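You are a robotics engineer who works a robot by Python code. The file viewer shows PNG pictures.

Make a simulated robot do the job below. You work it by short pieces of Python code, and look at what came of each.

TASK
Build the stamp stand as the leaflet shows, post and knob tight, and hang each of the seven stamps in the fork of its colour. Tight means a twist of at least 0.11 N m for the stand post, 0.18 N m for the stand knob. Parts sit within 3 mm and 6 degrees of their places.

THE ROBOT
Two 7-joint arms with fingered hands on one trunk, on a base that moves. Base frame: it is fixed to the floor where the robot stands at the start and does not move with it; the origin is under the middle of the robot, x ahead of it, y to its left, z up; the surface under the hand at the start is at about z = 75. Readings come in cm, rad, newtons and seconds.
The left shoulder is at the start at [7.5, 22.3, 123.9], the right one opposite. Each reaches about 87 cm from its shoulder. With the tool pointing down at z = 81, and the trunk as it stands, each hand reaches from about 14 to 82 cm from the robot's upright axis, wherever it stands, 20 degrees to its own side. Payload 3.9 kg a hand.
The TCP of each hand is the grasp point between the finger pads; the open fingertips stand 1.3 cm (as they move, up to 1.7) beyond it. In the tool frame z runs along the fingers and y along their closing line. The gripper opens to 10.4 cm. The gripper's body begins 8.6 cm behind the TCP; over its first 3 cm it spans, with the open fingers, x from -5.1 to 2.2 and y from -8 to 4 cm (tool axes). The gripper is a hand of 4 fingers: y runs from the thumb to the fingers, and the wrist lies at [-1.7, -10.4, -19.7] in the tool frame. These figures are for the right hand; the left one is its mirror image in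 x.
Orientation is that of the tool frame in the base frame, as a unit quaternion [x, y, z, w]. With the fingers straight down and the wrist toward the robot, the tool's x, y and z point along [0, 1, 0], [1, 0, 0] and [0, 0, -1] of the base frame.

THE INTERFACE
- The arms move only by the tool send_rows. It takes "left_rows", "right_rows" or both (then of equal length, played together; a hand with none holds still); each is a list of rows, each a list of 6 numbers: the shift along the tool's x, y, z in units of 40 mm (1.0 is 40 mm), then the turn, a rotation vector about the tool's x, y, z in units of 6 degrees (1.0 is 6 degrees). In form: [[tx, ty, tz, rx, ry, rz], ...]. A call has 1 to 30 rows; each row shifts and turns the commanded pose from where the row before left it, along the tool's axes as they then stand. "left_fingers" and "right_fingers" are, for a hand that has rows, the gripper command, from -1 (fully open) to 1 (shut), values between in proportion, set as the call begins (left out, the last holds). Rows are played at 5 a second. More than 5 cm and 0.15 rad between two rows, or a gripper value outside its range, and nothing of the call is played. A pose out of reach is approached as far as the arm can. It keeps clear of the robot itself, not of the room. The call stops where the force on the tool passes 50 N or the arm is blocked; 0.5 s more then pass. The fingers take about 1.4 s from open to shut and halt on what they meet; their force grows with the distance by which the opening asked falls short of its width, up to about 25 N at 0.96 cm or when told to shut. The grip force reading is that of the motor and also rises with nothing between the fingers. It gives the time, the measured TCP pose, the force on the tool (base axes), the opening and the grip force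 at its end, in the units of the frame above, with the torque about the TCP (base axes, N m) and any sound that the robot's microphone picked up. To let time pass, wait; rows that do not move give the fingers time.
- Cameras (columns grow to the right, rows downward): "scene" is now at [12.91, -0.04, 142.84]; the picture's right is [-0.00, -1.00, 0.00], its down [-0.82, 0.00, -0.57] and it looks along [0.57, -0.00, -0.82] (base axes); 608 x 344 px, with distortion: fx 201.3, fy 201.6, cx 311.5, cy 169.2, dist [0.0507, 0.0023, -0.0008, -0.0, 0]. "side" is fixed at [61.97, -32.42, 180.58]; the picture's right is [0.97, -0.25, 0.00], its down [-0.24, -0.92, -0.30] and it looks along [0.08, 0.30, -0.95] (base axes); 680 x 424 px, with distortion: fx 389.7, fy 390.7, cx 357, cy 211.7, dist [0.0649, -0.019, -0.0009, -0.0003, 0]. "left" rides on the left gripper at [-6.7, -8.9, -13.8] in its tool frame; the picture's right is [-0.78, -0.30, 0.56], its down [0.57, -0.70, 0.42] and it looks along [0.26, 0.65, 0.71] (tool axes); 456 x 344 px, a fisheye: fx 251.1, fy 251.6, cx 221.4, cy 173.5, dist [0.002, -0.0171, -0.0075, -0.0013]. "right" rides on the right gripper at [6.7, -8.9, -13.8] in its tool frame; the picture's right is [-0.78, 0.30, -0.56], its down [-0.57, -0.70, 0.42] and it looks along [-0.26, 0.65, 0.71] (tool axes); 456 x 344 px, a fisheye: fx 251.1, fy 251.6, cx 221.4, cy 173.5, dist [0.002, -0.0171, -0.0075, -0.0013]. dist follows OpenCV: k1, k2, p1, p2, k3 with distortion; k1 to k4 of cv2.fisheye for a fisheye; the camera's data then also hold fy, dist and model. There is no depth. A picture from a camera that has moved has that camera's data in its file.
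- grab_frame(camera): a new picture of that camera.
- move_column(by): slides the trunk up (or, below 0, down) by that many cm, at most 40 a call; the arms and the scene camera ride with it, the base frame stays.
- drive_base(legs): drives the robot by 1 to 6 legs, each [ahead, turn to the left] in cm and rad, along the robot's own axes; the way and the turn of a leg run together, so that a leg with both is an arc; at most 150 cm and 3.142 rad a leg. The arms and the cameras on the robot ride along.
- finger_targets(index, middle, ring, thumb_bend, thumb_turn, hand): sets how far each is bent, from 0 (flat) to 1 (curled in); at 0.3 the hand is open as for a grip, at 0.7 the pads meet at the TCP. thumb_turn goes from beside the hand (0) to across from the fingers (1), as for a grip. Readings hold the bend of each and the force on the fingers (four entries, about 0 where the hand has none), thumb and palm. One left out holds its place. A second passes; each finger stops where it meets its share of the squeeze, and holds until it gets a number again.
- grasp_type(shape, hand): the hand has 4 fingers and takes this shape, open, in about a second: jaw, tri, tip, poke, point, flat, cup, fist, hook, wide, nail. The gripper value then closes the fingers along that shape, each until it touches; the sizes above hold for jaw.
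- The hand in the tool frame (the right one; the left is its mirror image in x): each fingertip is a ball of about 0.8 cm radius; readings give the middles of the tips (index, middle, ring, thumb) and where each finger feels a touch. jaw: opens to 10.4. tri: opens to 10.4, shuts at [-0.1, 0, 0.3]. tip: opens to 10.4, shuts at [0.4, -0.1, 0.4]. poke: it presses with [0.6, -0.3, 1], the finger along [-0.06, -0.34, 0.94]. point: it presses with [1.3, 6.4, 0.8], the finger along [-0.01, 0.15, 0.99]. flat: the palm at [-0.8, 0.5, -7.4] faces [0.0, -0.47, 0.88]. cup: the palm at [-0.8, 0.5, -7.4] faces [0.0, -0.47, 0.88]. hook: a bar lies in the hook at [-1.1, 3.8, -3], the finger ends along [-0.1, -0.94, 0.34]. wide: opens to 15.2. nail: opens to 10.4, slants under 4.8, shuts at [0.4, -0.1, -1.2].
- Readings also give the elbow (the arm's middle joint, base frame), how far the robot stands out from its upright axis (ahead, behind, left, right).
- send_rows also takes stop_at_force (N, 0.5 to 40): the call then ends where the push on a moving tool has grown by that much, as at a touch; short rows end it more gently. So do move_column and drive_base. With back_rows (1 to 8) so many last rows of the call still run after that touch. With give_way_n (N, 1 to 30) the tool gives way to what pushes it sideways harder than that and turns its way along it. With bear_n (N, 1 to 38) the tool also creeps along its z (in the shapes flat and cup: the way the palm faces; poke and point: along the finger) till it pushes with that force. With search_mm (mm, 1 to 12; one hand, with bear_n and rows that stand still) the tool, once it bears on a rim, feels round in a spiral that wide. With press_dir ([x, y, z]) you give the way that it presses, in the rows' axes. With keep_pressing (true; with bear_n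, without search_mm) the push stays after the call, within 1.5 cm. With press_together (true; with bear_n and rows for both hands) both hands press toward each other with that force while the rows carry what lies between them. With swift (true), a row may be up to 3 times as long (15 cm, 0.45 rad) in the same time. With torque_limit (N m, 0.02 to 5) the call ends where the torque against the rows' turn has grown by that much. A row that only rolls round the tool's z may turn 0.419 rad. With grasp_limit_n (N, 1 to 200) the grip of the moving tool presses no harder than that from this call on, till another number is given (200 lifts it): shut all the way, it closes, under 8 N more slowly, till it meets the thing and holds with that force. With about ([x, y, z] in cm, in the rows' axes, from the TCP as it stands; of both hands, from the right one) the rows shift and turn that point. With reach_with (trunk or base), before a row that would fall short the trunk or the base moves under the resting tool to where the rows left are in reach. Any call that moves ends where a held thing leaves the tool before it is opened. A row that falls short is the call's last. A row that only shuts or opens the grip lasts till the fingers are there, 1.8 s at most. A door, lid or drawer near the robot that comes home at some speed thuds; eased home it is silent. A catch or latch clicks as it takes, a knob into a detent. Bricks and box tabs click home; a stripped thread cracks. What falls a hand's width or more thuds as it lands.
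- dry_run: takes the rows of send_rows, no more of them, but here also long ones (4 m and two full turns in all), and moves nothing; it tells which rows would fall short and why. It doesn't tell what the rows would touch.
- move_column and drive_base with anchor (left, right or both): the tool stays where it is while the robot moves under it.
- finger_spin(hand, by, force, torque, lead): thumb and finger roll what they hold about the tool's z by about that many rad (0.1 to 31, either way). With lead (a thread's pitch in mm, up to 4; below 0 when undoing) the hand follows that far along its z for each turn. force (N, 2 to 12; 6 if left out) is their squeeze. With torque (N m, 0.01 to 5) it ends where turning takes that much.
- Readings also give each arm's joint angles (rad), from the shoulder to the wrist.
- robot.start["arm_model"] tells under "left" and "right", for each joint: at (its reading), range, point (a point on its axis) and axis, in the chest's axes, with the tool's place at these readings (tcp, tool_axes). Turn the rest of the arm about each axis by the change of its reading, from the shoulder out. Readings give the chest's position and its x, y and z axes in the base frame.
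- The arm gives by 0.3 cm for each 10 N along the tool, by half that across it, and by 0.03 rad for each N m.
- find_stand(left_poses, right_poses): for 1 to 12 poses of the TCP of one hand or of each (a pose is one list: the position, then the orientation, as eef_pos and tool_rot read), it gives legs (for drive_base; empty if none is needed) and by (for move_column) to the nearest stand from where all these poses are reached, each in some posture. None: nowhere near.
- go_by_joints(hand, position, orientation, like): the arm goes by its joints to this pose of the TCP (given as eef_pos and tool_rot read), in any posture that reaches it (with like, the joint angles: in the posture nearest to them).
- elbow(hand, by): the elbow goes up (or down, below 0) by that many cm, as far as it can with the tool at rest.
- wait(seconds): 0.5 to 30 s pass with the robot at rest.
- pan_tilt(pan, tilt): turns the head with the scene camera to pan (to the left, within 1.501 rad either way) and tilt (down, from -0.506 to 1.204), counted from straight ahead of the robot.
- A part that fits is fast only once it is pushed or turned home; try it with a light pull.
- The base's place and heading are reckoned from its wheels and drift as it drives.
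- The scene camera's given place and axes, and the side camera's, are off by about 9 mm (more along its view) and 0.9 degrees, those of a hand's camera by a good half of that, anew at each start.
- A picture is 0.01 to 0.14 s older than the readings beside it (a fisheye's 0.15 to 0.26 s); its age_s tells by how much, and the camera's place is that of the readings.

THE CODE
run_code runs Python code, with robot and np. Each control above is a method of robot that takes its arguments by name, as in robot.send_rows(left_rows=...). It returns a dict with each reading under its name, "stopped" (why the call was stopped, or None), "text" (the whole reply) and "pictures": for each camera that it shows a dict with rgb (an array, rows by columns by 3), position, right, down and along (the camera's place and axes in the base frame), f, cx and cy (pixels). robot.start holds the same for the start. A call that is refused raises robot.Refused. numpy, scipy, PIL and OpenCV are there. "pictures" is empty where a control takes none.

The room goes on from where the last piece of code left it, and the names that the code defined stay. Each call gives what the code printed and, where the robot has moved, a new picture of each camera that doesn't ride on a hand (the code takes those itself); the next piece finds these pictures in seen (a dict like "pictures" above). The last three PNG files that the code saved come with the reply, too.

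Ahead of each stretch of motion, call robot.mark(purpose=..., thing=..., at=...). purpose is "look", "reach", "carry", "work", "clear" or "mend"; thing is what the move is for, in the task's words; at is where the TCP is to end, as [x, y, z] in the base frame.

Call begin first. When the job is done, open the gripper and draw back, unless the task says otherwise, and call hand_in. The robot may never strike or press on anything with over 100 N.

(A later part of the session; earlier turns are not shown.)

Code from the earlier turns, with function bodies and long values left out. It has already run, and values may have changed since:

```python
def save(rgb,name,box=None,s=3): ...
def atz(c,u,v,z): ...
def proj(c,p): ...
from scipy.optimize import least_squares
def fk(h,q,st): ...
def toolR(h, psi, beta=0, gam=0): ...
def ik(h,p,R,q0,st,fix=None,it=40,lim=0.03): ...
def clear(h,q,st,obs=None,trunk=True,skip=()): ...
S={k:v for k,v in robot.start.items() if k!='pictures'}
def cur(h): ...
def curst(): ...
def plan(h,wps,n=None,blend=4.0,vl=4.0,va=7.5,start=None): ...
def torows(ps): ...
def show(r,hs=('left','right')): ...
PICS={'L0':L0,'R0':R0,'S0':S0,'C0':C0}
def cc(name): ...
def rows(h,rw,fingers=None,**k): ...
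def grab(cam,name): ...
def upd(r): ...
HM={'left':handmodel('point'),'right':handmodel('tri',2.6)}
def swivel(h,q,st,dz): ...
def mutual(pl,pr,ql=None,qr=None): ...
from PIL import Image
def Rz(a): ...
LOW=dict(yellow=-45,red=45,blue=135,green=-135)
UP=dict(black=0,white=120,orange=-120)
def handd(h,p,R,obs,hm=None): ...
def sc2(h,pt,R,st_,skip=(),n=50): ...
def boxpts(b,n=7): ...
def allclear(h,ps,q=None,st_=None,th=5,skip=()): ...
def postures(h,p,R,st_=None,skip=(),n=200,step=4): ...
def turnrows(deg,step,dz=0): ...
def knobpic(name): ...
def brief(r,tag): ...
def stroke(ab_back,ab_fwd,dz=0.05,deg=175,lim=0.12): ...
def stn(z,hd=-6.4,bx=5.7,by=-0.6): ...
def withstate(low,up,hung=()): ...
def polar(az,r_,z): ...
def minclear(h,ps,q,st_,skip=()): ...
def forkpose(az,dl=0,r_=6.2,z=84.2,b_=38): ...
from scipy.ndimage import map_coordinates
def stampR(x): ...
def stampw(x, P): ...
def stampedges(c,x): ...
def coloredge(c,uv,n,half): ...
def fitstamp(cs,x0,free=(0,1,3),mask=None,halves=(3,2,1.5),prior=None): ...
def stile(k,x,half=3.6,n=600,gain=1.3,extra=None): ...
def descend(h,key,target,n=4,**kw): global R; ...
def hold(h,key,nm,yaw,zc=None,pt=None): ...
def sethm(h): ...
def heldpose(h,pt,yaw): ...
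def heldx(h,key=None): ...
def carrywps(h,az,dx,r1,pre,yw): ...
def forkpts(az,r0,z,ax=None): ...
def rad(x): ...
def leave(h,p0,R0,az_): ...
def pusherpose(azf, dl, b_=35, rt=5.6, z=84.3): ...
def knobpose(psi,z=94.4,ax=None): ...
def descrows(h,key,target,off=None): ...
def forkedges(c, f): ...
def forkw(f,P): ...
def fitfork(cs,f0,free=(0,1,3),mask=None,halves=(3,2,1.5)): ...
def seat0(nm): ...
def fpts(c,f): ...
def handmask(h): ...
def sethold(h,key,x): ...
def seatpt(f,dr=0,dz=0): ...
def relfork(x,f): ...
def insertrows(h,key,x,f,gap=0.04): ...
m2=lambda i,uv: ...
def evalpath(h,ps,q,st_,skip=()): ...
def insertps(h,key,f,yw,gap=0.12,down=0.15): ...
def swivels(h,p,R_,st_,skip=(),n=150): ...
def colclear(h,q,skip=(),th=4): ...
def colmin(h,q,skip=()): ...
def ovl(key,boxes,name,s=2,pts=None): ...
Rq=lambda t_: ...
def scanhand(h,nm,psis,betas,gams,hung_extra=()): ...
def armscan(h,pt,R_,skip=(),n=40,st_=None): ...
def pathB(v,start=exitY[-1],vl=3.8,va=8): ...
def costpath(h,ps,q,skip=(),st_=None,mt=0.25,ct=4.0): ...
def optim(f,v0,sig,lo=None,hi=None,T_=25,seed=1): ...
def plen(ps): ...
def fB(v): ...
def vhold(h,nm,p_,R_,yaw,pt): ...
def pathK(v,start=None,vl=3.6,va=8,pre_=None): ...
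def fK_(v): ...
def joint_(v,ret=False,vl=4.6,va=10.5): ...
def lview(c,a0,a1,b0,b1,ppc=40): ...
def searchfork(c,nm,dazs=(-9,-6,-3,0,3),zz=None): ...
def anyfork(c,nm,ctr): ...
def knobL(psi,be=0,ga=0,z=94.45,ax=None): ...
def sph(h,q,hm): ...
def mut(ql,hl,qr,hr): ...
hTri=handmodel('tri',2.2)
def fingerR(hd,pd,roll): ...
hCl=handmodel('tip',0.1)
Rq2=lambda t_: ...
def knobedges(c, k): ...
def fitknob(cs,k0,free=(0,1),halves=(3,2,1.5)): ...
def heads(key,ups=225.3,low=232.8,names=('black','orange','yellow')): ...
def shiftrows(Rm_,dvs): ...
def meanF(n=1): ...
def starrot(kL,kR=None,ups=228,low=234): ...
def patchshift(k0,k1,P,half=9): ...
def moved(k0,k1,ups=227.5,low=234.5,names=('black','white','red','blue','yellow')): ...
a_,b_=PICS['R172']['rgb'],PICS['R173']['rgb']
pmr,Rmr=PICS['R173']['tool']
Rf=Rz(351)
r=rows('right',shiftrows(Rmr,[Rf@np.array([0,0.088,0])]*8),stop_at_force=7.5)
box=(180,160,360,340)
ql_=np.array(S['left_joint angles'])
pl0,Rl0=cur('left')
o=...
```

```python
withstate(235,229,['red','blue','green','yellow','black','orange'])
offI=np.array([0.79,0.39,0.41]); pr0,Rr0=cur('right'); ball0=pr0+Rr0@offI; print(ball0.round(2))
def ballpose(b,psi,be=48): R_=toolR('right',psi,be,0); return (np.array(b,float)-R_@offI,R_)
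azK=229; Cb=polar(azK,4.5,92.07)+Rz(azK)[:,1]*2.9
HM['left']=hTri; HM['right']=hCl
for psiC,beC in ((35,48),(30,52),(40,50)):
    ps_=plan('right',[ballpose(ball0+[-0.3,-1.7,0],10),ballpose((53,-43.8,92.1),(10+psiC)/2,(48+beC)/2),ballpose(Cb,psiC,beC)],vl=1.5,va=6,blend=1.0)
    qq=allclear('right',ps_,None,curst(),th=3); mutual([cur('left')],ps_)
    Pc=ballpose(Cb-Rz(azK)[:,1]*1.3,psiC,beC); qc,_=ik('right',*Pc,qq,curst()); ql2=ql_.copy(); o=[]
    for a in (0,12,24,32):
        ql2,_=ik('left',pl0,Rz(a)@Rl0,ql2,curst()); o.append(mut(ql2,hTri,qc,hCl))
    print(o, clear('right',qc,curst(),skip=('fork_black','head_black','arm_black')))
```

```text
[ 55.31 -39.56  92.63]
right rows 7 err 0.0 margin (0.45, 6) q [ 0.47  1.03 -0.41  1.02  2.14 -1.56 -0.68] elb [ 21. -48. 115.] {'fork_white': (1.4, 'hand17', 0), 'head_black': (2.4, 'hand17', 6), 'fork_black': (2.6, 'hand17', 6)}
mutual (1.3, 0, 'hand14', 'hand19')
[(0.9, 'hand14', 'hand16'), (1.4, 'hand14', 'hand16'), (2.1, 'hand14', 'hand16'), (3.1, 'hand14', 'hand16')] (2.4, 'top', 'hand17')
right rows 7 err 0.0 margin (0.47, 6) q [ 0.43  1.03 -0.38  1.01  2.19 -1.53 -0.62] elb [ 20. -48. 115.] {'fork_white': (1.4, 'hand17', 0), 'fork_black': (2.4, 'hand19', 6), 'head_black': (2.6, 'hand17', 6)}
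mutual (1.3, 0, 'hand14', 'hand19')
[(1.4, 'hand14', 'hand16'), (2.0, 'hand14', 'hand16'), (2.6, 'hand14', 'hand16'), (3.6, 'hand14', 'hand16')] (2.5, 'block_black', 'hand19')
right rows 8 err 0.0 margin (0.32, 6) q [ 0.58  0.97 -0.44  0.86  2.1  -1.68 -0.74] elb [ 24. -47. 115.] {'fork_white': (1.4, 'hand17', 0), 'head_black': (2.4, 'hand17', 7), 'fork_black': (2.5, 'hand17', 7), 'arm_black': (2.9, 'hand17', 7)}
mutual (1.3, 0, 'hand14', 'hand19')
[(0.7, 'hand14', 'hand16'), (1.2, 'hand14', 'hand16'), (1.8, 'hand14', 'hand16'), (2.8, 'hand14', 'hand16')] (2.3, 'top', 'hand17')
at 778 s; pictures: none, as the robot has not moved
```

```python
Cb=polar(azK,4.75,92.15)+Rz(azK)[:,1]*2.9
ps_=plan('right',[ballpose(ball0+[-0.2,-1.8,-0.1],10),ballpose((53,-44.2,92.3),20,50),ballpose(Cb,30,52)],vl=1.5,va=6,blend=1.0)
allclear('right',ps_,None,curst(),th=3); mutual([cur('left')],ps_[2:])
robot.mark(purpose='mend',thing='upper star: steady it by the black fork',at=[float(a) for a in ps_[-1][0].round(1)])
r=rows('right',torows(ps_)); show(r,('left',)); grab('left','L175'); grab('right','R175')
print('L174->L175'); moved('L174','L175',ups=230,low=236,names=('black','orange','yellow'))
print('L173->L175'); moved('L173','L175',ups=229,low=235.5,names=('black','orange','yellow'))
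oL=heads('L175',ups=229,low=235); oR=heads('R175',ups=229,low=235,names=('black','blue','red'))
save(PICS['L175']['rgb'],'a.png',s=2); save(PICS['R175']['rgb'],'b.png',s=2)
```

```text
right rows 7 err 0.0 margin (0.47, 6) q [ 0.43  1.04 -0.38  1.01  2.19 -1.54 -0.62] elb [ 20. -48. 115.] {'fork_white': (1.4, 'hand17', 0), 'fork_black': (2.5, 'hand19', 6), 'head_black': (2.6, 'hand17', 6)}
mutual (2.4, 5, 'hand14', 'hand16')
t 779.2 stopped None
right [ 50.18 -43.42  91.49] psi 29.9 z [-0.391  0.683 -0.618] F [-0.5, -0.5, 0.7] T [-0.02, 0.01, -0.01] w 0.04 gf 6.7 ff [0.0, 0.1, 0.0, 0.0, 0.1, 0.0]
   q [ 0.415  1.028 -0.361  1.025  2.176 -1.531 -0.616] elb [19.67, -48.14, 114.53] (2.2, 'fork_black', 'hand19') chest z 127.53
   left_touch : [[-0.5, 1.08, 0.38], [1.01, 1.29, 0.32], None, [0.25, -1.56, 0.21]]
   right joints allow a turn about the tool's z of : [2.793, -0.349]
   tips [[0.66, 0.22, 0.31], [-1.16, -0.22, -5.68], [-2.96, -0.41, -6.41], [-0.28, -0.5, 0.12]]
t 779.2 stopped None
left [ 50.89 -37.48  94.76] psi -33.5 z [ 0.006  0.001 -1.   ] F [0.2, -2.2, 0.9] T [-0.02, 0.01, 0.09] w 1.84 gf 19.6 ff [10.5, 11.2, 0.1, 0.0, 19.6, 0.0]
   q [ 1.587 -0.134 -1.723  1.175  0.904 -0.965  1.511] elb [40.6, 3.35, 124.95] (0.7, 'top', 'hand18') chest z 127.53
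   left_touch : [[-0.5, 1.08, 0.38], [1.01, 1.29, 0.32], None, [0.25, -1.56, 0.21]]
   right joints allow a turn about the tool's z of : [2.793, -0.349]
L174->L175
   black shift [-0.102  0.079] radial 0.00  turn -1.7 deg
   orange shift [0.118 0.107] radial 0.06  turn -1.9 deg
   yellow shift [0.011 0.122] radial -0.03  turn -1.3 deg
L173->L175
   black shift [0.159 0.01 ] radial -0.11  turn 1.5 deg
   orange shift [-0.051  0.146] radial 0.15  turn 0.0 deg
   yellow shift [0.078 0.018] radial -0.08  turn -0.0 deg
   black [ 48.23 -40.63  93.05 138.46] r 4.24 az 230.1 0.33 140
   orange [ 49.67 -33.11  93.05  18.25] r 4.46 az 106.6 0.24 121
   yellow [ 45.74 -38.19  85.17  97.21] r 5.27 az 188.9 0.29 128
   black [ 48.03 -40.73  93.05 138.41] r 4.44 az 229.0 0.36 85
   blue [ 56.21 -36.38  85.17 269.71] r 5.35 az 10.8 0.36 61
   red [ 51.7  -42.82  85.17 181.91] r 5.49 az 277.9 0.49 50
at 779 s; pictures: scene, side, a.png, b.png
```

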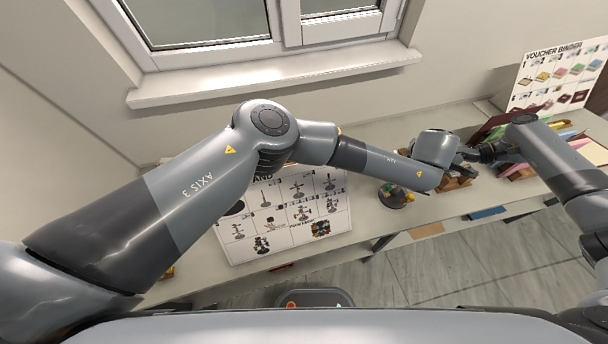

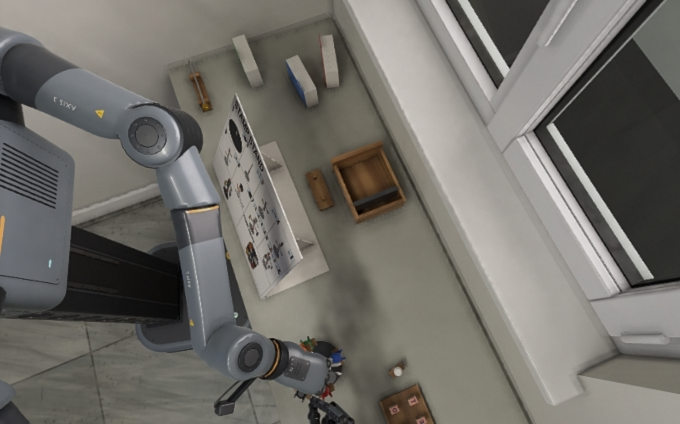

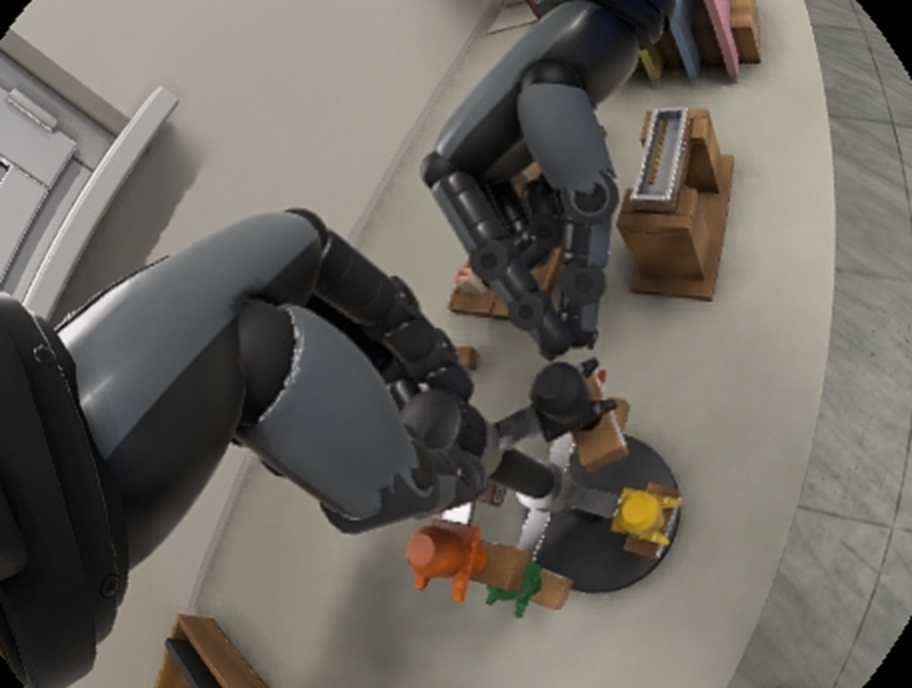

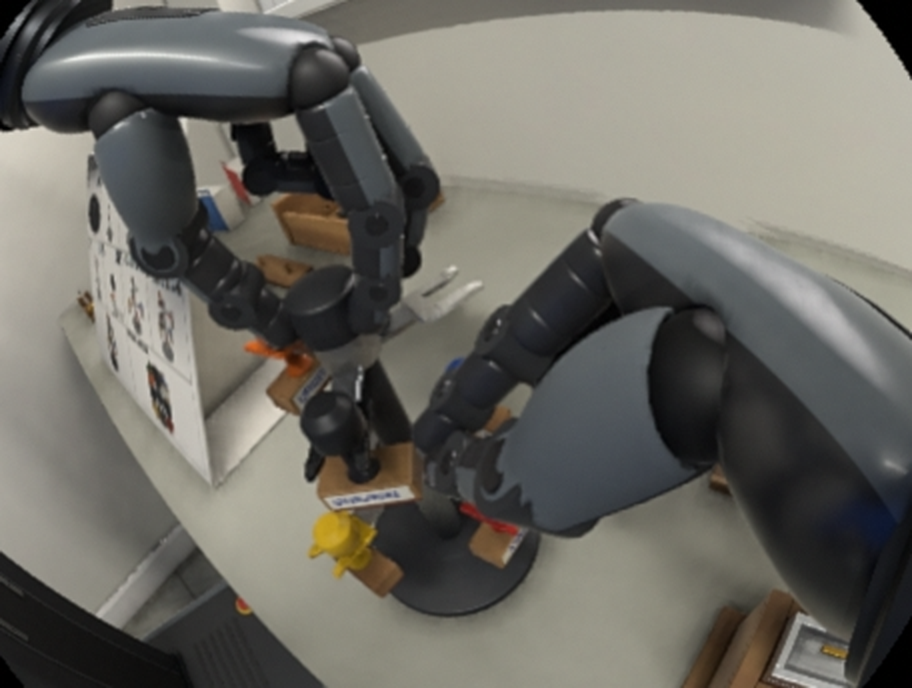

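```python
pmr,Rmr=PICS['R175']['tool']; offI=np.array([0.72,0.3,0.36]); azK=228; Rf=Rz(azK)
seatK=np.r_[(oR['black'][:2]*2+oL['black'][:2])/3,92.2]-Rf[:,1]*0.08
rel=(pmr+Rmr@offI-seatK)@Rf; print('index rel seat',rel.round(2),'thumb',((pmr+Rmr@np.array([-0.2,-0.6,0.2])-seatK)@Rf).round(2))
cor=np.array([0.25-rel[0],0,-0.1-rel[2]]); go_=rel[1]-2.05
dvs=[Rf@(cor*0.5+[0,-go_*0.4,0]),Rf@(cor*0.5+[0,-go_*0.6,0])]+[Rf@np.array([0,-0.1,0])]*10
r=rows('right',shiftrows(Rmr,dvs),stop_at_force=3.2); show(r,('left',)); grab('left','L176'); grab('right','R176')
print('L175->L176'); moved('L175','L176',ups=228,low=235,names=('black','orange','yellow'))
o=Image.new('RGB',(1440,720))
o.paste(Image.fromarray(PICS['L176']['rgb']).crop((180,130,360,310)).resize((720,720),Image.BICUBIC),(0,0)); o.paste(Image.fromarray(PICS['R176']['rgb']).crop((120,130,300,310)).resize((720,720),Image.BICUBIC),(720,0)); o.save('a.png')
```

```text
index rel seat [ 0.13  2.86 -0.43] thumb [ 1.2   3.24 -1.06]
t 781.9 stopped stopped in row 11 (right hand): the force on the tool changed by as much as was asked; the commanded pose now lies on the row's line, as far along as the tool got
right [ 49.01 -42.57  92.03] psi 29.8 z [-0.392  0.686 -0.613] F [0.6, -1.2, -0.6] T [0.02, 0.01, 0.01] w 0.04 gf 7.2 ff [0.0, 0.0, 0.0, 0.0, 0.1, 0.1]
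   q [ 0.339  1.068 -0.339  1.141  2.206 -1.489 -0.585] elb [18.01, -48.54, 114.72] (0.9, 'head_black', 'hand17') chest z 127.53
   left_touch : [[-0.52, 1.06, 0.42], [1.11, 1.24, 0.32], None, [0.18, -1.49, 0.21]]
   right joints allow a turn about the tool's z of : [2.967, -0.524]
   stopped in row 11 (right hand) : the force on the tool changed by as much as was asked; the commanded pose now lies on the row's line, as far along as the tool got
   tips [[0.76, -0.01, 0.3], [-1.16, -0.22, -5.68], [-2.96, -0.41, -6.41], [-0.11, -0.41, 0.23]]
t 781.9 stopped stopped in row 11 (right hand): the force on the tool changed by as much as was asked; the commanded pose now lies on the row's line, as far along as the tool got
left [ 50.79 -37.5   94.73] psi -33.9 z [ 0.004  0.005 -1.   ] F [-2.8, -1.5, 0.8] T [-0.04, 0.05, -0.08] w 1.76 gf 20.4 ff [10.6, 9.3, 0.0, 0.0, 18.8, 0.1]
   q [ 1.587 -0.131 -1.723  1.182  0.906 -0.965  1.506] elb [40.29, 3.27, 125.27] (0.7, 'top', 'hand14') chest z 127.53
   left_touch : [[-0.52, 1.06, 0.42], [1.11, 1.24, 0.32], None, [0.18, -1.49, 0.21]]
   right joints allow a turn about the tool's z of : [2.967, -0.524]
   stopped in row 11 (right hand) : the force on the tool changed by as much as was asked; the commanded pose now lies on the row's line, as far along as the tool got
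L175->L176
   black shift [-0.309  0.475] radial -0.15  turn -7.1 deg
   orange shift [0.268 0.2  ] radial 0.11  turn -4.1 deg
   yellow shift [-0.186  0.325] radial 0.13  turn -3.8 deg
at 782 s; pictures: scene, side, a.png
```

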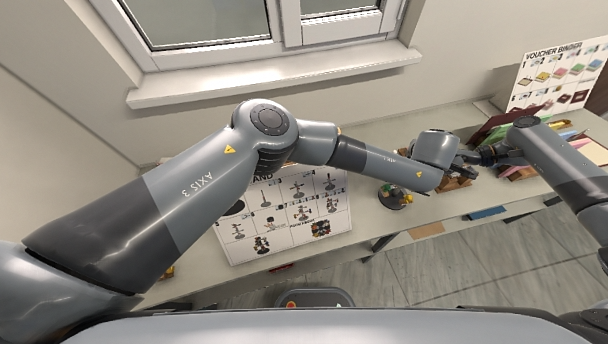

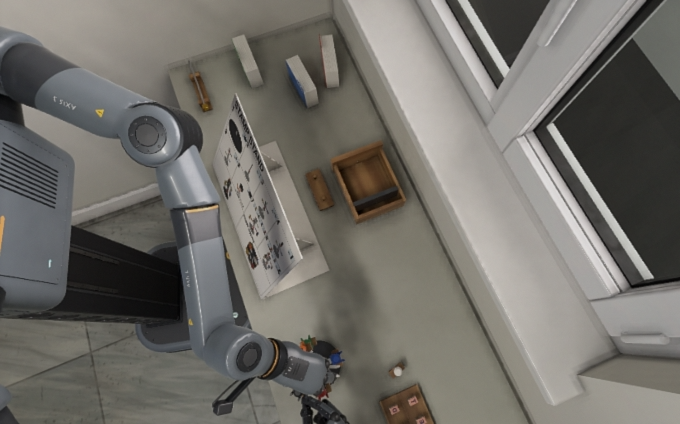

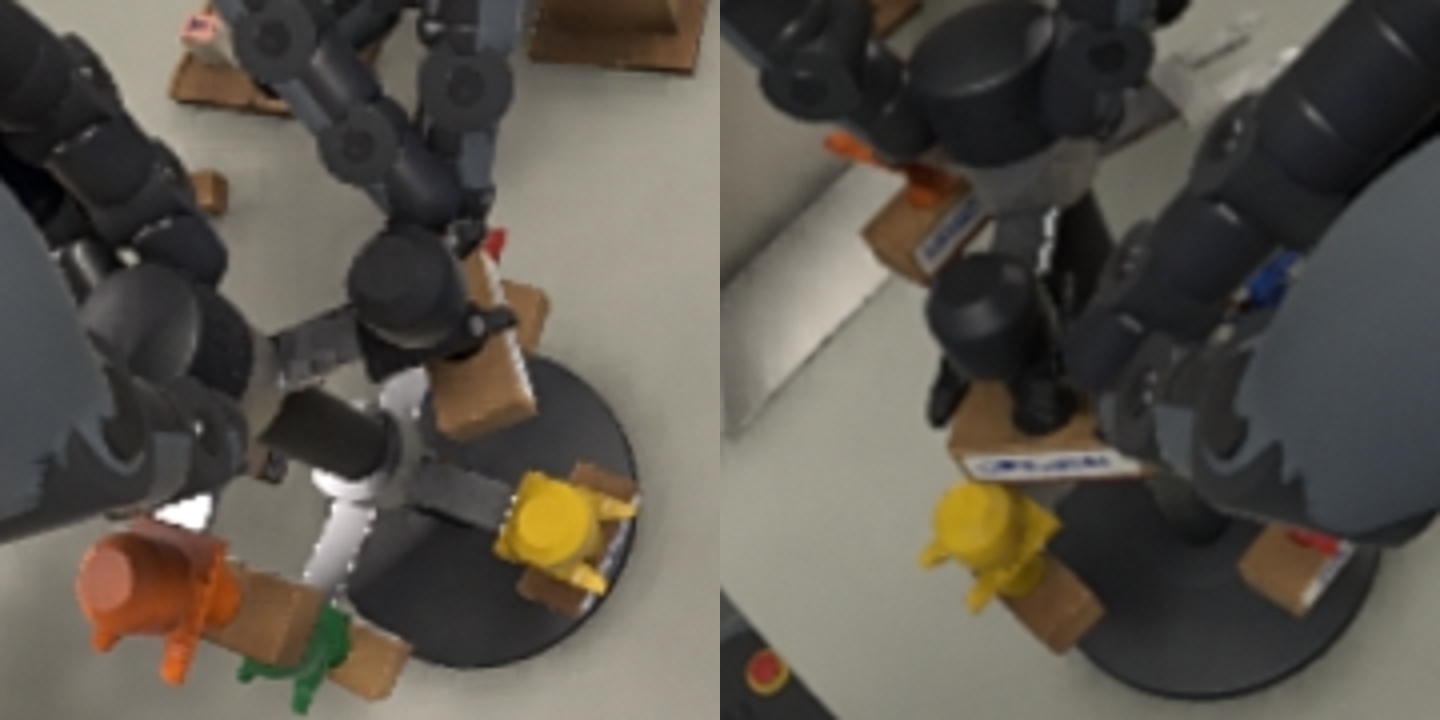

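```python
robot.mark(purpose='mend',thing='stand knob: slacken',at=[float(a) for a in cur('left')[0].round(1)])
r=rows('left',[[0,0,0,0,0,-0.25]]*10+[[0]*6]*2,fingers=1,grasp_limit_n=25,torque_limit=0.26,about=[0.1,-0.12,0]); show(r,('right',)); grab('left','L177'); grab('right','R177')
print('R176->R177'); moved('R176','R177',ups=223,low=231,names=('white','yellow','orange'))
o=Image.new('RGB',(1440,720))
for i,k in enumerate(('R176','R177')): o.paste(Image.fromarray(PICS[k]['rgb']).crop((110,110,290,290)).resize((720,720),Image.BICUBIC),(720*i,0))
o.save('a.png')
```

```text
t 785.6 stopped stopped in row 11 (left hand): the torque grew by the amount asked; the commanded pose is now the measured one
left [ 50.88 -37.36  94.81] psi -20.8 z [ 0.002  0.004 -1.   ] F [-0.7, 1.3, 0.2] T [0.03, -0.01, -0.3] w 1.63 gf 25.2 ff [14.4, 12.9, 0.0, 0.0, 22.8, 0.0]
   q [ 1.525 -0.215 -1.656  1.091  0.852 -1.15   1.637] elb [39.08, 1.92, 122.91] (0.7, 'top', 'hand14') chest z 127.52
   left_touch : [[-0.54, 0.98, 0.4], [0.94, 1.27, 0.38], None, [0.04, -1.49, 0.23]]
   left joints allow a turn about the tool's z of : [1.047, 0.0]
   stopped in row 11 (left hand) : the torque grew by the amount asked; the commanded pose is now the measured one
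   tips [[-0.81, 1.23, 0.43], [1.16, 1.75, 0.38], [3.05, -0.43, -6.35], [0.08, -2.12, 0.39]]
t 785.6 stopped stopped in row 11 (left hand): the torque grew by the amount asked; the commanded pose is now the measured one
right [ 49.35 -42.77  92.09] psi 29.7 z [-0.39   0.686 -0.615] F [3.4, -2.9, 0.1] T [0.0, 0.0, -0.01] w 0.04 gf 6.9 ff [0.0, 0.0, 0.0, 0.0, 0.0, 0.0]
   q [ 0.351  1.063 -0.34   1.124  2.199 -1.492 -0.586] elb [18.6, -48.61, 115.14] (1.4, 'fork_black', 'hand19') chest z 127.52
   left_touch : [[-0.54, 0.98, 0.4], [0.94, 1.27, 0.38], None, [0.04, -1.49, 0.23]]
   left joints allow a turn about the tool's z of : [1.047, 0.0]
   stopped in row 11 (left hand) : the torque grew by the amount asked; the commanded pose is now the measured one
R176->R177
   white shift [-0.094  0.041] radial -0.10  turn 0.2 deg
   yellow shift [-0.108 -0.178] radial 0.13  turn 1.8 deg
   orange shift [-0.575 -0.569] radial -0.43  turn 9.0 deg
at 786 s; pictures: scene, side, a.png
```

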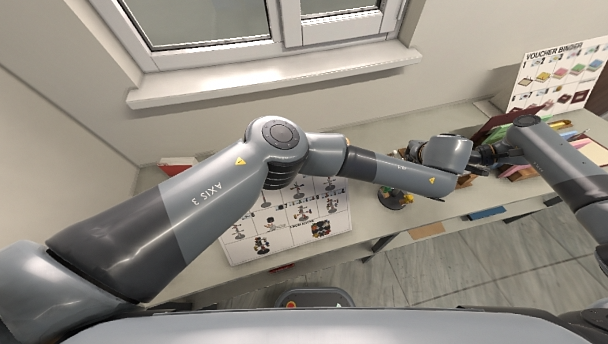

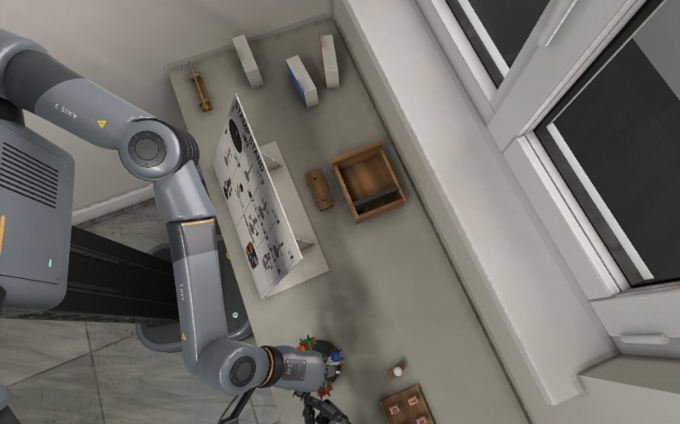

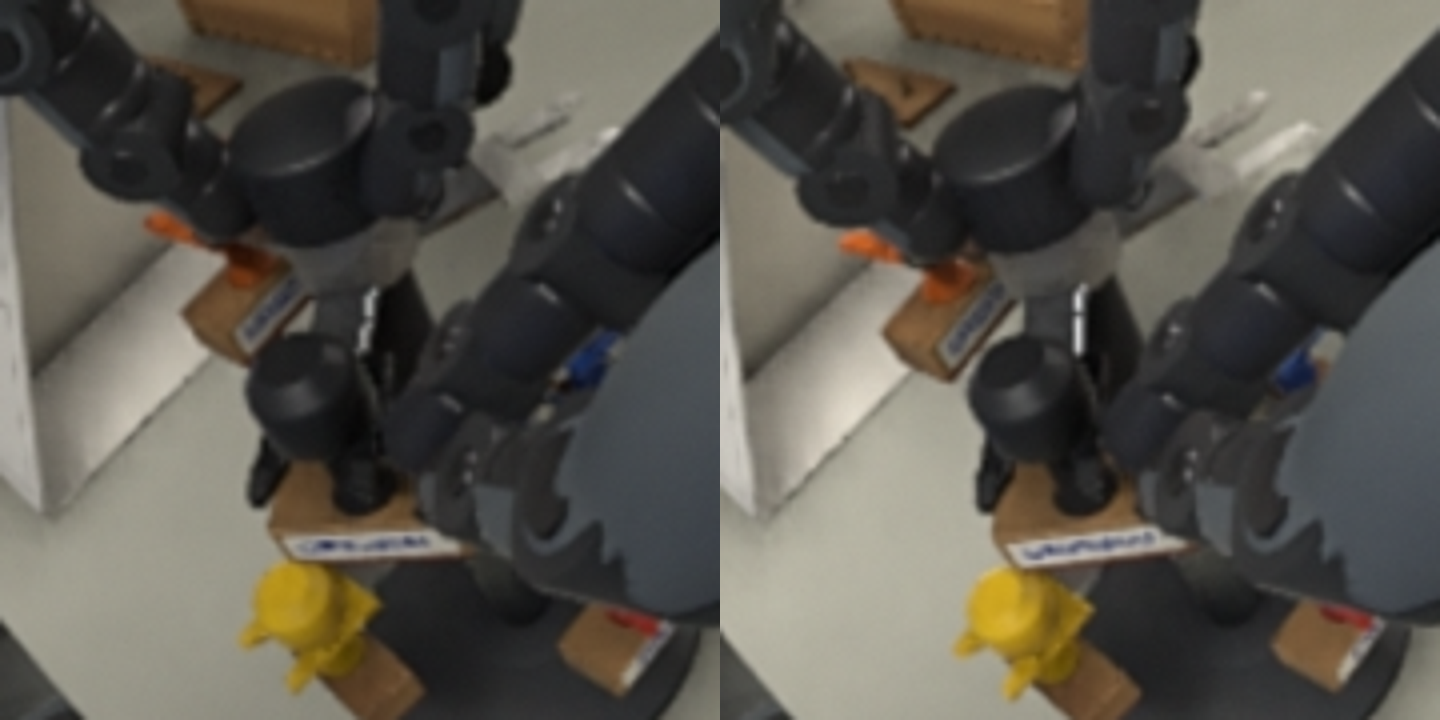

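```python
r=rows('left',[[0,0,0,0,0,-0.25]]*7+[[0]*6]*2,torque_limit=0.2,about=[0.1,-0.12,0]); show(r,('right',)); grab('left','L178'); grab('right','R178')
o=Image.new('RGB',(1440,720))
for i,k in enumerate(('R177','R178')): o.paste(Image.fromarray(PICS[k]['rgb']).crop((110,110,290,290)).resize((720,720),Image.BICUBIC),(720*i,0))
o.save('a.png')
for k in ('L175','L176','L177','L178'): starrot(k,ups=227,low=234)
```

```text
t 787.6 stopped None
left [ 50.82 -37.35  94.71] psi -18.7 z [ 0.002  0.001 -1.   ] F [-1.1, 2.7, -0.5] T [0.03, 0.0, -0.31] w 1.63 gf 24.8 ff [12.4, 12.3, 0.0, 0.0, 22.1, 0.0]
   q [ 1.524 -0.223 -1.653  1.08   0.852 -1.175  1.665] elb [38.77, 1.43, 123.41] (0.7, 'top', 'hand14') chest z 127.52
   left_mean force : [-0.84, 3.16, 0.3]
   left_touch : [[-0.49, 0.91, 0.41], [1.01, 1.29, 0.39], None, [-0.2, -1.54, 0.26]]
   right_mean force : [4.95, -2.87, -0.43]
   right_touch : [[0.75, 0.13, 0.66], None, None, None]
   left joints allow a turn about the tool's z of : [1.047, 0.0]
   tips [[-0.81, 1.23, 0.43], [1.16, 1.75, 0.38], [3.05, -0.43, -6.35], [-0.05, -2.11, 0.29]]
t 787.6 stopped None
right [ 49.37 -42.78  92.09] psi 29.7 z [-0.39   0.686 -0.615] F [4.7, -2.5, -1.2] T [0.01, 0.02, -0.05] w 0.04 gf 6.6 ff [10.0, 0.1, 0.0, 0.0, 0.0, 0.1]
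   q [ 0.353  1.061 -0.34   1.122  2.199 -1.492 -0.586] elb [18.27, -48.68, 114.84] (1.4, 'fork_black', 'hand19') chest z 127.52
   left_mean force : [-0.84, 3.16, 0.3]
   left_touch : [[-0.49, 0.91, 0.41], [1.01, 1.29, 0.39], None, [-0.2, -1.54, 0.26]]
   right_mean force : [4.95, -2.87, -0.43]
   right_touch : [[0.75, 0.13, 0.66], None, None, None]
   left joints allow a turn about the tool's z of : [1.047, 0.0]
   black [ 48.22 -40.63  93.05 137.94] r 4.24 az 230.0 0.32 139
   orange [ 49.67 -33.11  93.05  18.29] r 4.46 az 106.6 0.24 121
   yellow [ 45.74 -38.19  85.17  97.08] r 5.27 az 188.9 0.31 129
L175 upper 229.1 lower 234.6 rel -5.5 ctr [ 51.1  -37.28]
   black [ 47.98 -40.56  93.05 133.18] r 4.35 az 227.0 0.32 100
   orange [ 49.79 -33.17  93.05   7.01] r 4.37 az 105.5 0.56 96
   yellow [ 45.56 -38.31  85.17  96.27] r 5.47 az 189.8 0.37 89
L176 upper 226.3 lower 234.6 rel -8.3 ctr [ 51.01 -37.38]
   black [ 47.88 -40.47  93.05 138.45] r 4.36 az 225.2 0.43 98
   orange [ 49.62 -32.9   93.05  16.06] r 4.68 az 106.6 0.43 115
   yellow [ 45.62 -38.01  85.17  95.  ] r 5.37 az 186.8 0.48 108
L177 upper 227.1 lower 234.1 rel -7.0 ctr [ 50.88 -37.17]
   black [ 48.06 -40.44  93.05 136.22] r 4.21 az 226.7 0.43 129
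   orange [ 49.42 -33.02  93.05  12.77] r 4.62 az 109.3 0.5 111
   yellow [ 45.61 -38.2   85.17  96.99] r 5.40 az 188.7 0.41 109
L178 upper 229.6 lower 236.5 rel -6.9 ctr [ 50.9  -37.12]
at 788 s; pictures: scene, side, a.png
```

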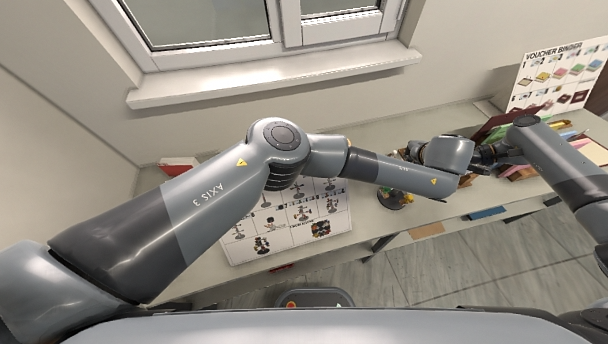

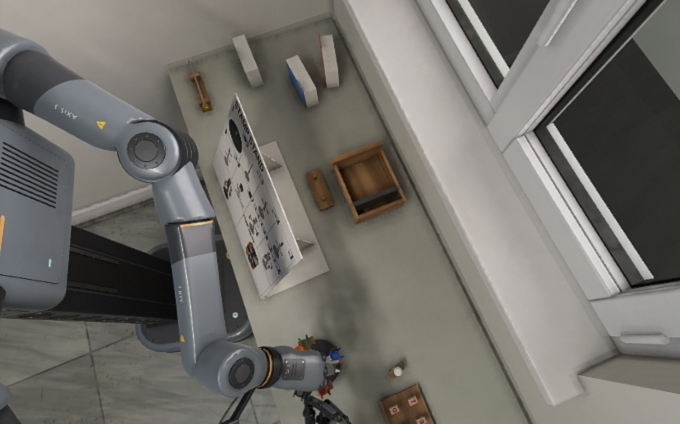

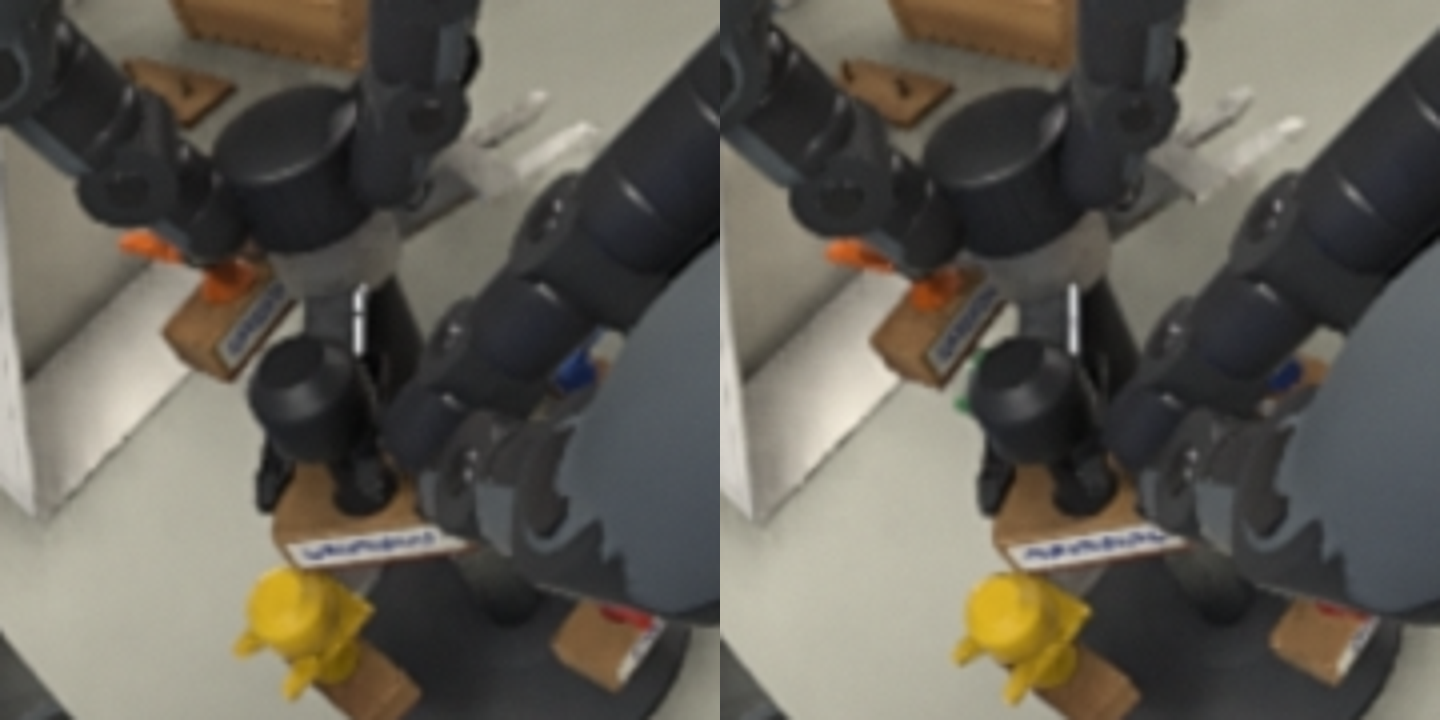

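```python
print(r['text'])
```

```text
time: 787.6
left_eef_pos: [50.82, -37.35, 94.71]
left_tool_rot: [0.813, 0.583, 0.001, 0.0]
left_ft_force: [-1.1, 2.7, -0.5]
left_mean force: [-0.84, 3.16, 0.3]
left_wrist_torque: [0.03, 0.0, -0.31]
left_grip_width: 1.63
left_grip_force: 24.8
left_shape: tri
left_bend: [0.66, 0.63, 1.0, 0.6, 1.0]
left_finger forces: [12.4, 12.3, 0.0, 0.0, 22.1, 0.0]
left_fingertips: [[-0.81, 1.23, 0.43], [1.16, 1.75, 0.38], [3.05, -0.43, -6.35], [-0.05, -2.11, 0.29]]
left_touch: [[-0.49, 0.91, 0.41], [1.01, 1.29, 0.39], -, [-0.2, -1.54, 0.26]]
left_joint angles: [1.524, -0.223, -1.653, 1.08, 0.852, -1.175, 1.665]
left_elbow: [38.77, 1.43, 123.41]
right_eef_pos: [49.37, -42.78, 92.09]
right_tool_rot: [0.451, 0.777, 0.221, -0.379]
right_ft_force: [4.7, -2.5, -1.2]
right_mean force: [4.95, -2.87, -0.43]
right_wrist_torque: [0.01, 0.02, -0.05]
right_grip_width: 0.04
right_grip_force: 6.6
right_shape: tip
right_bend: [0.71, 1.0, 1.0, 0.7, 1.0]
right_finger forces: [10.0, 0.1, 0.0, 0.0, 0.0, 0.1]
right_fingertips: [[0.69, 0.14, 0.23], [-1.16, -0.22, -5.68], [-2.96, -0.41, -6.41], [-0.11, -0.41, 0.23]]
right_touch: [[0.75, 0.13, 0.66], -, -, -]
right_joint angles: [0.353, 1.061, -0.34, 1.122, 2.199, -1.492, -0.586]
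right_elbow: [18.27, -48.68, 114.84]
left joints allow a turn about the tool's z of: [1.047, 0.0]
trunk travel left (down, up): [-72.9, 21.1]
robot x, y, heading: [5.69, -0.59, -0.113]
stands out: [56.8, 24.3, 30.4, 61.7]
chest position: [5.77, -0.72, 127.52]
chest axes: [[0.9938, -0.1109, -0.0008], [0.1109, 0.9938, 0.0002], [0.0008, -0.0003, 1.0]]
head pan, tilt: [-0.005, 0.969]
at 788 s; pictures: none, as the robot has not moved
```

```python
pmr,Rmr=cur('right')
dvs=[Rz(228-0.8*i)@np.array([0,-0.09,0]) for i in range(9)]
r=rows('right',shiftrows(Rmr,dvs),stop_at_force=4); show(r,('left',)); grab('left','L179'); grab('right','R179')
print('L178->L179'); moved('L178','L179',ups=229,low=236,names=('black','orange','yellow'))
o=Image.new('RGB',(1440,720))
for i,k in enumerate(('L178','L179')): o.paste(Image.fromarray(PICS[k]['rgb']).crop((180,150,360,330)).resize((720,720),Image.BICUBIC),(720*i,0))
o.save('a.png')
```

```text
t 789.8 stopped None
right [ 48.71 -42.23  92.06] psi 29.7 z [-0.389  0.685 -0.617] F [2.8, -4.5, 0.7] T [0.03, -0.01, 0.01] w 0.04 gf 6.7 ff [0.0, 0.0, 0.0, 0.0, 0.0, 0.1]
   q [ 0.318  1.077 -0.332  1.171  2.21  -1.475 -0.578] elb [17.37, -48.93, 115.01] (0.5, 'head_black', 'hand17') chest z 127.63
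   left_touch : [[-0.49, 0.96, 0.38], [1.01, 1.1, 0.43], None, [-0.15, -1.51, 0.33]]
   right joints allow a turn about the tool's z of : [2.967, -0.524]
   tips [[0.74, -0.16, 0.38], [-1.16, -0.22, -5.68], [-2.96, -0.41, -6.41], [-0.11, -0.41, 0.23]]
t 789.8 stopped None
left [ 50.77 -37.48  94.68] psi -18.3 z [-0.001  0.002 -1.   ] F [-1.1, 1.2, 0.4] T [0.0, -0.02, -0.03] w 1.57 gf 25.0 ff [10.1, 14.1, 0.0, 0.0, 23.9, 0.0]
   q [ 1.524 -0.229 -1.653  1.075  0.852 -1.176  1.67 ] elb [38.71, 1.34, 123.3] (0.7, 'top', 'hand14') chest z 127.63
   left_touch : [[-0.49, 0.96, 0.38], [1.01, 1.1, 0.43], None, [-0.15, -1.51, 0.33]]
   right joints allow a turn about the tool's z of : [2.967, -0.524]
L178->L179
   black shift [-0.583  0.507] radial 0.00  turn -10.1 deg
   orange shift [-0.017  0.425] radial 0.41  turn -1.6 deg
   yellow shift [-0.185  0.405] radial 0.10  turn -4.6 deg
at 790 s; pictures: scene, side, a.png
```

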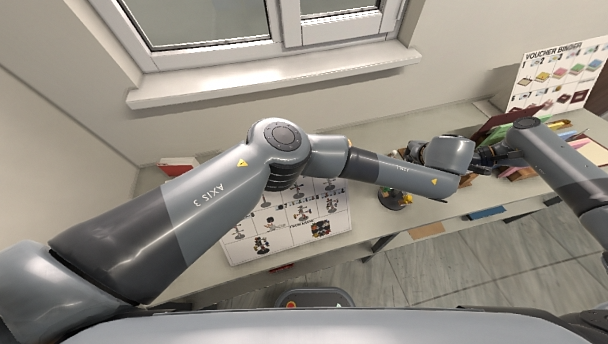

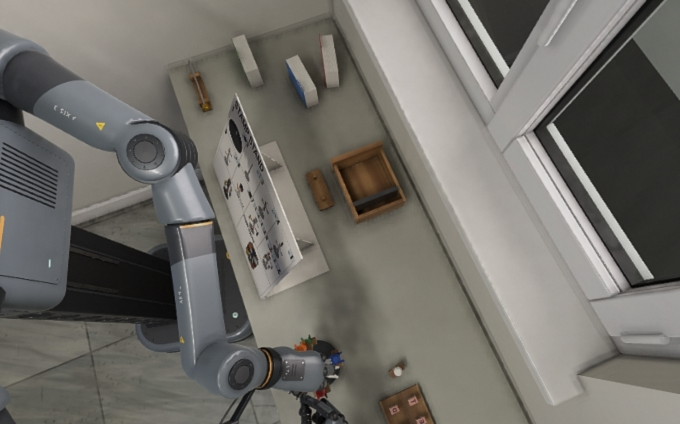

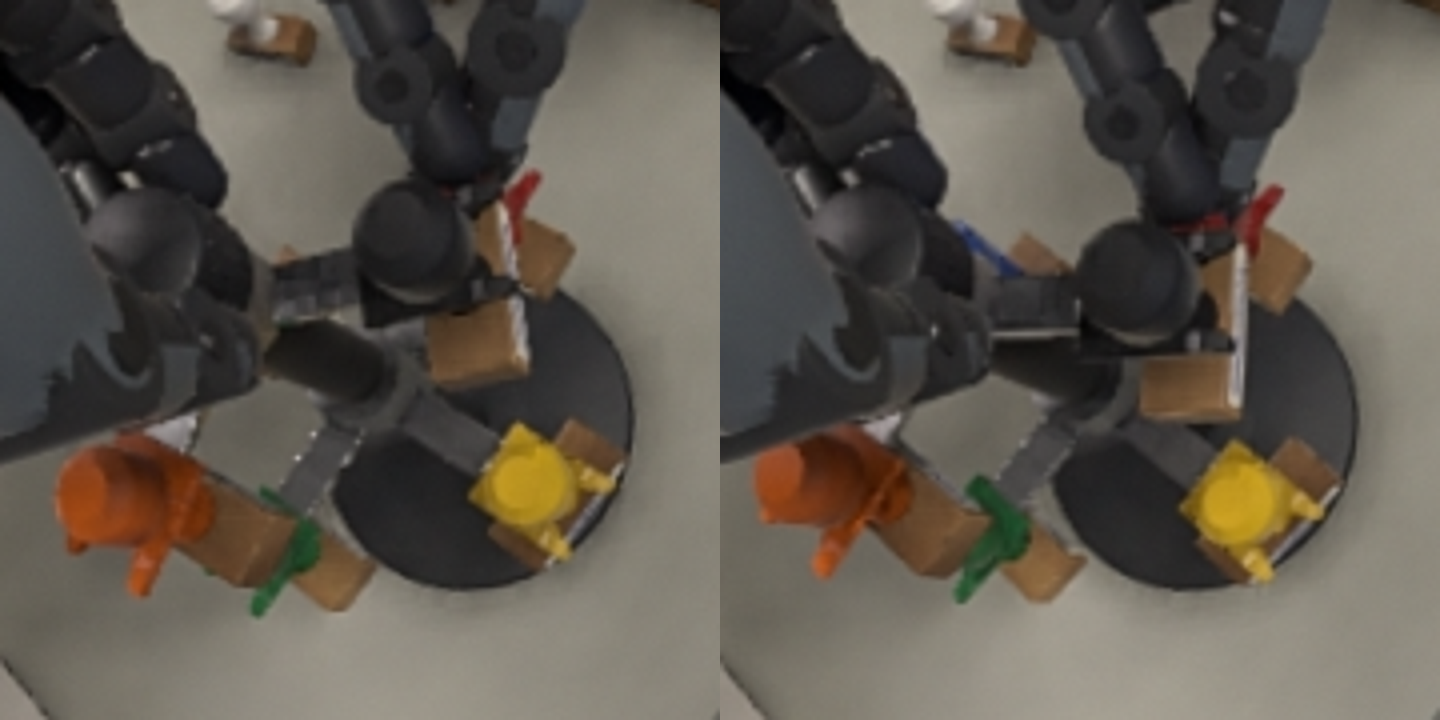

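```python
r=upd(robot.wait(seconds=0.5)); show(r); print(r['text'])
grab('left','L180'); grab('right','R180'); starrot('L180',ups=219,low=231)
Image.fromarray(PICS['R180']['rgb']).crop((110,110,290,290)).resize((900,900),Image.BICUBIC).save('a.png')
```

```text
t 790.4 stopped None
left [ 50.77 -37.48  94.69] psi -18.3 z [-0.001  0.002 -1.   ] F [0.4, 0.7, -0.3] T [0.0, -0.04, 0.01] w 1.56 gf 25.2 ff [10.0, 14.2, 0.1, 0.0, 24.0, 0.0]
   q [ 1.524 -0.229 -1.653  1.075  0.852 -1.176  1.67 ] elb [38.71, 1.34, 123.3] (0.7, 'top', 'hand14') chest z 127.63
right [ 48.7  -42.23  92.06] psi 29.8 z [-0.391  0.685 -0.615] F [1.1, -3.1, 0.5] T [0.0, 0.0, 0.0] w 0.04 gf 7.2 ff [0.0, 0.0, 0.0, 0.0, 0.0, 0.0]
   q [ 0.318  1.077 -0.332  1.171  2.21  -1.475 -0.578] elb [17.37, -48.93, 115.01] (0.5, 'head_black', 'hand17') chest z 127.63
   left_mean force : [-0.87, 0.54, -0.24]
   left_touch : [[-0.54, 0.85, 0.36], [0.97, 1.11, 0.43], None, [-0.15, -1.51, 0.3]]
   right_mean force : [1.56, -3.64, 0.3]
time: 790.4
left_eef_pos: [50.77, -37.48, 94.69]
left_tool_rot: [0.811, 0.586, 0.0, -0.001]
left_ft_force: [0.4, 0.7, -0.3]
left_mean force: [-0.87, 0.54, -0.24]
left_wrist_torque: [0.0, -0.04, 0.01]
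left_grip_width: 1.56
left_grip_force: 25.2
left_shape: tri
left_bend: [0.66, 0.64, 1.0, 0.61, 1.0]
left_finger forces: [10.0, 14.2, 0.1, 0.0, 24.0, 0.0]
left_fingertips: [[-0.81, 1.23, 0.43], [1.04, 1.52, 0.45], [3.05, -0.43, -6.35], [-0.23, -2.02, 0.32]]
left_touch: [[-0.54, 0.85, 0.36], [0.97, 1.11, 0.43], -, [-0.15, -1.51, 0.3]]
left_joint angles: [1.524, -0.229, -1.653, 1.075, 0.852, -1.176, 1.67]
left_elbow: [38.71, 1.34, 123.3]
right_eef_pos: [48.7, -42.23, 92.06]
right_tool_rot: [0.45, 0.777, 0.221, -0.379]
right_ft_force: [1.1, -3.1, 0.5]
right_mean force: [1.56, -3.64, 0.3]
right_wrist_torque: [0.0, 0.0, 0.0]
right_grip_width: 0.04
right_grip_force: 7.2
right_shape: tip
right_bend: [0.72, 1.0, 1.0, 0.7, 1.0]
right_finger forces: [0.0, 0.0, 0.0, 0.0, 0.0, 0.0]
right_fingertips: [[0.74, -0.16, 0.38], [-1.16, -0.22, -5.68], [-2.96, -0.41, -6.41], [-0.11, -0.41, 0.23]]
right_joint angles: [0.318, 1.077, -0.332, 1.171, 2.21, -1.475, -0.578]
right_elbow: [17.37, -48.93, 115.01]
trunk travel left (down, up): [-72.9, 21.1]
robot x, y, heading: [5.69, -0.59, -0.113]
stands out: [56.1, 24.3, 30.3, 61.3]
chest position: [5.73, -0.66, 127.63]
chest axes: [[0.9938, -0.1111, -0.0005], [0.1111, 0.9938, 0.0008], [0.0004, -0.0009, 1.0]]
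head pan, tilt: [-0.005, 0.969]
   black [ 47.42 -40.    93.05 129.98] r 4.40 az 216.5 0.35 150
   orange [ 49.96 -32.85  93.05   9.29] r 4.64 az 102.3 0.25 111
   yellow [ 45.37 -37.73  85.17  93.05] r 5.59 az 183.6 0.51 122
L180 upper 220.4 lower 231.1 rel -10.7 ctr [ 50.75 -37.16]
at 790 s; pictures: scene, side, a.png
```

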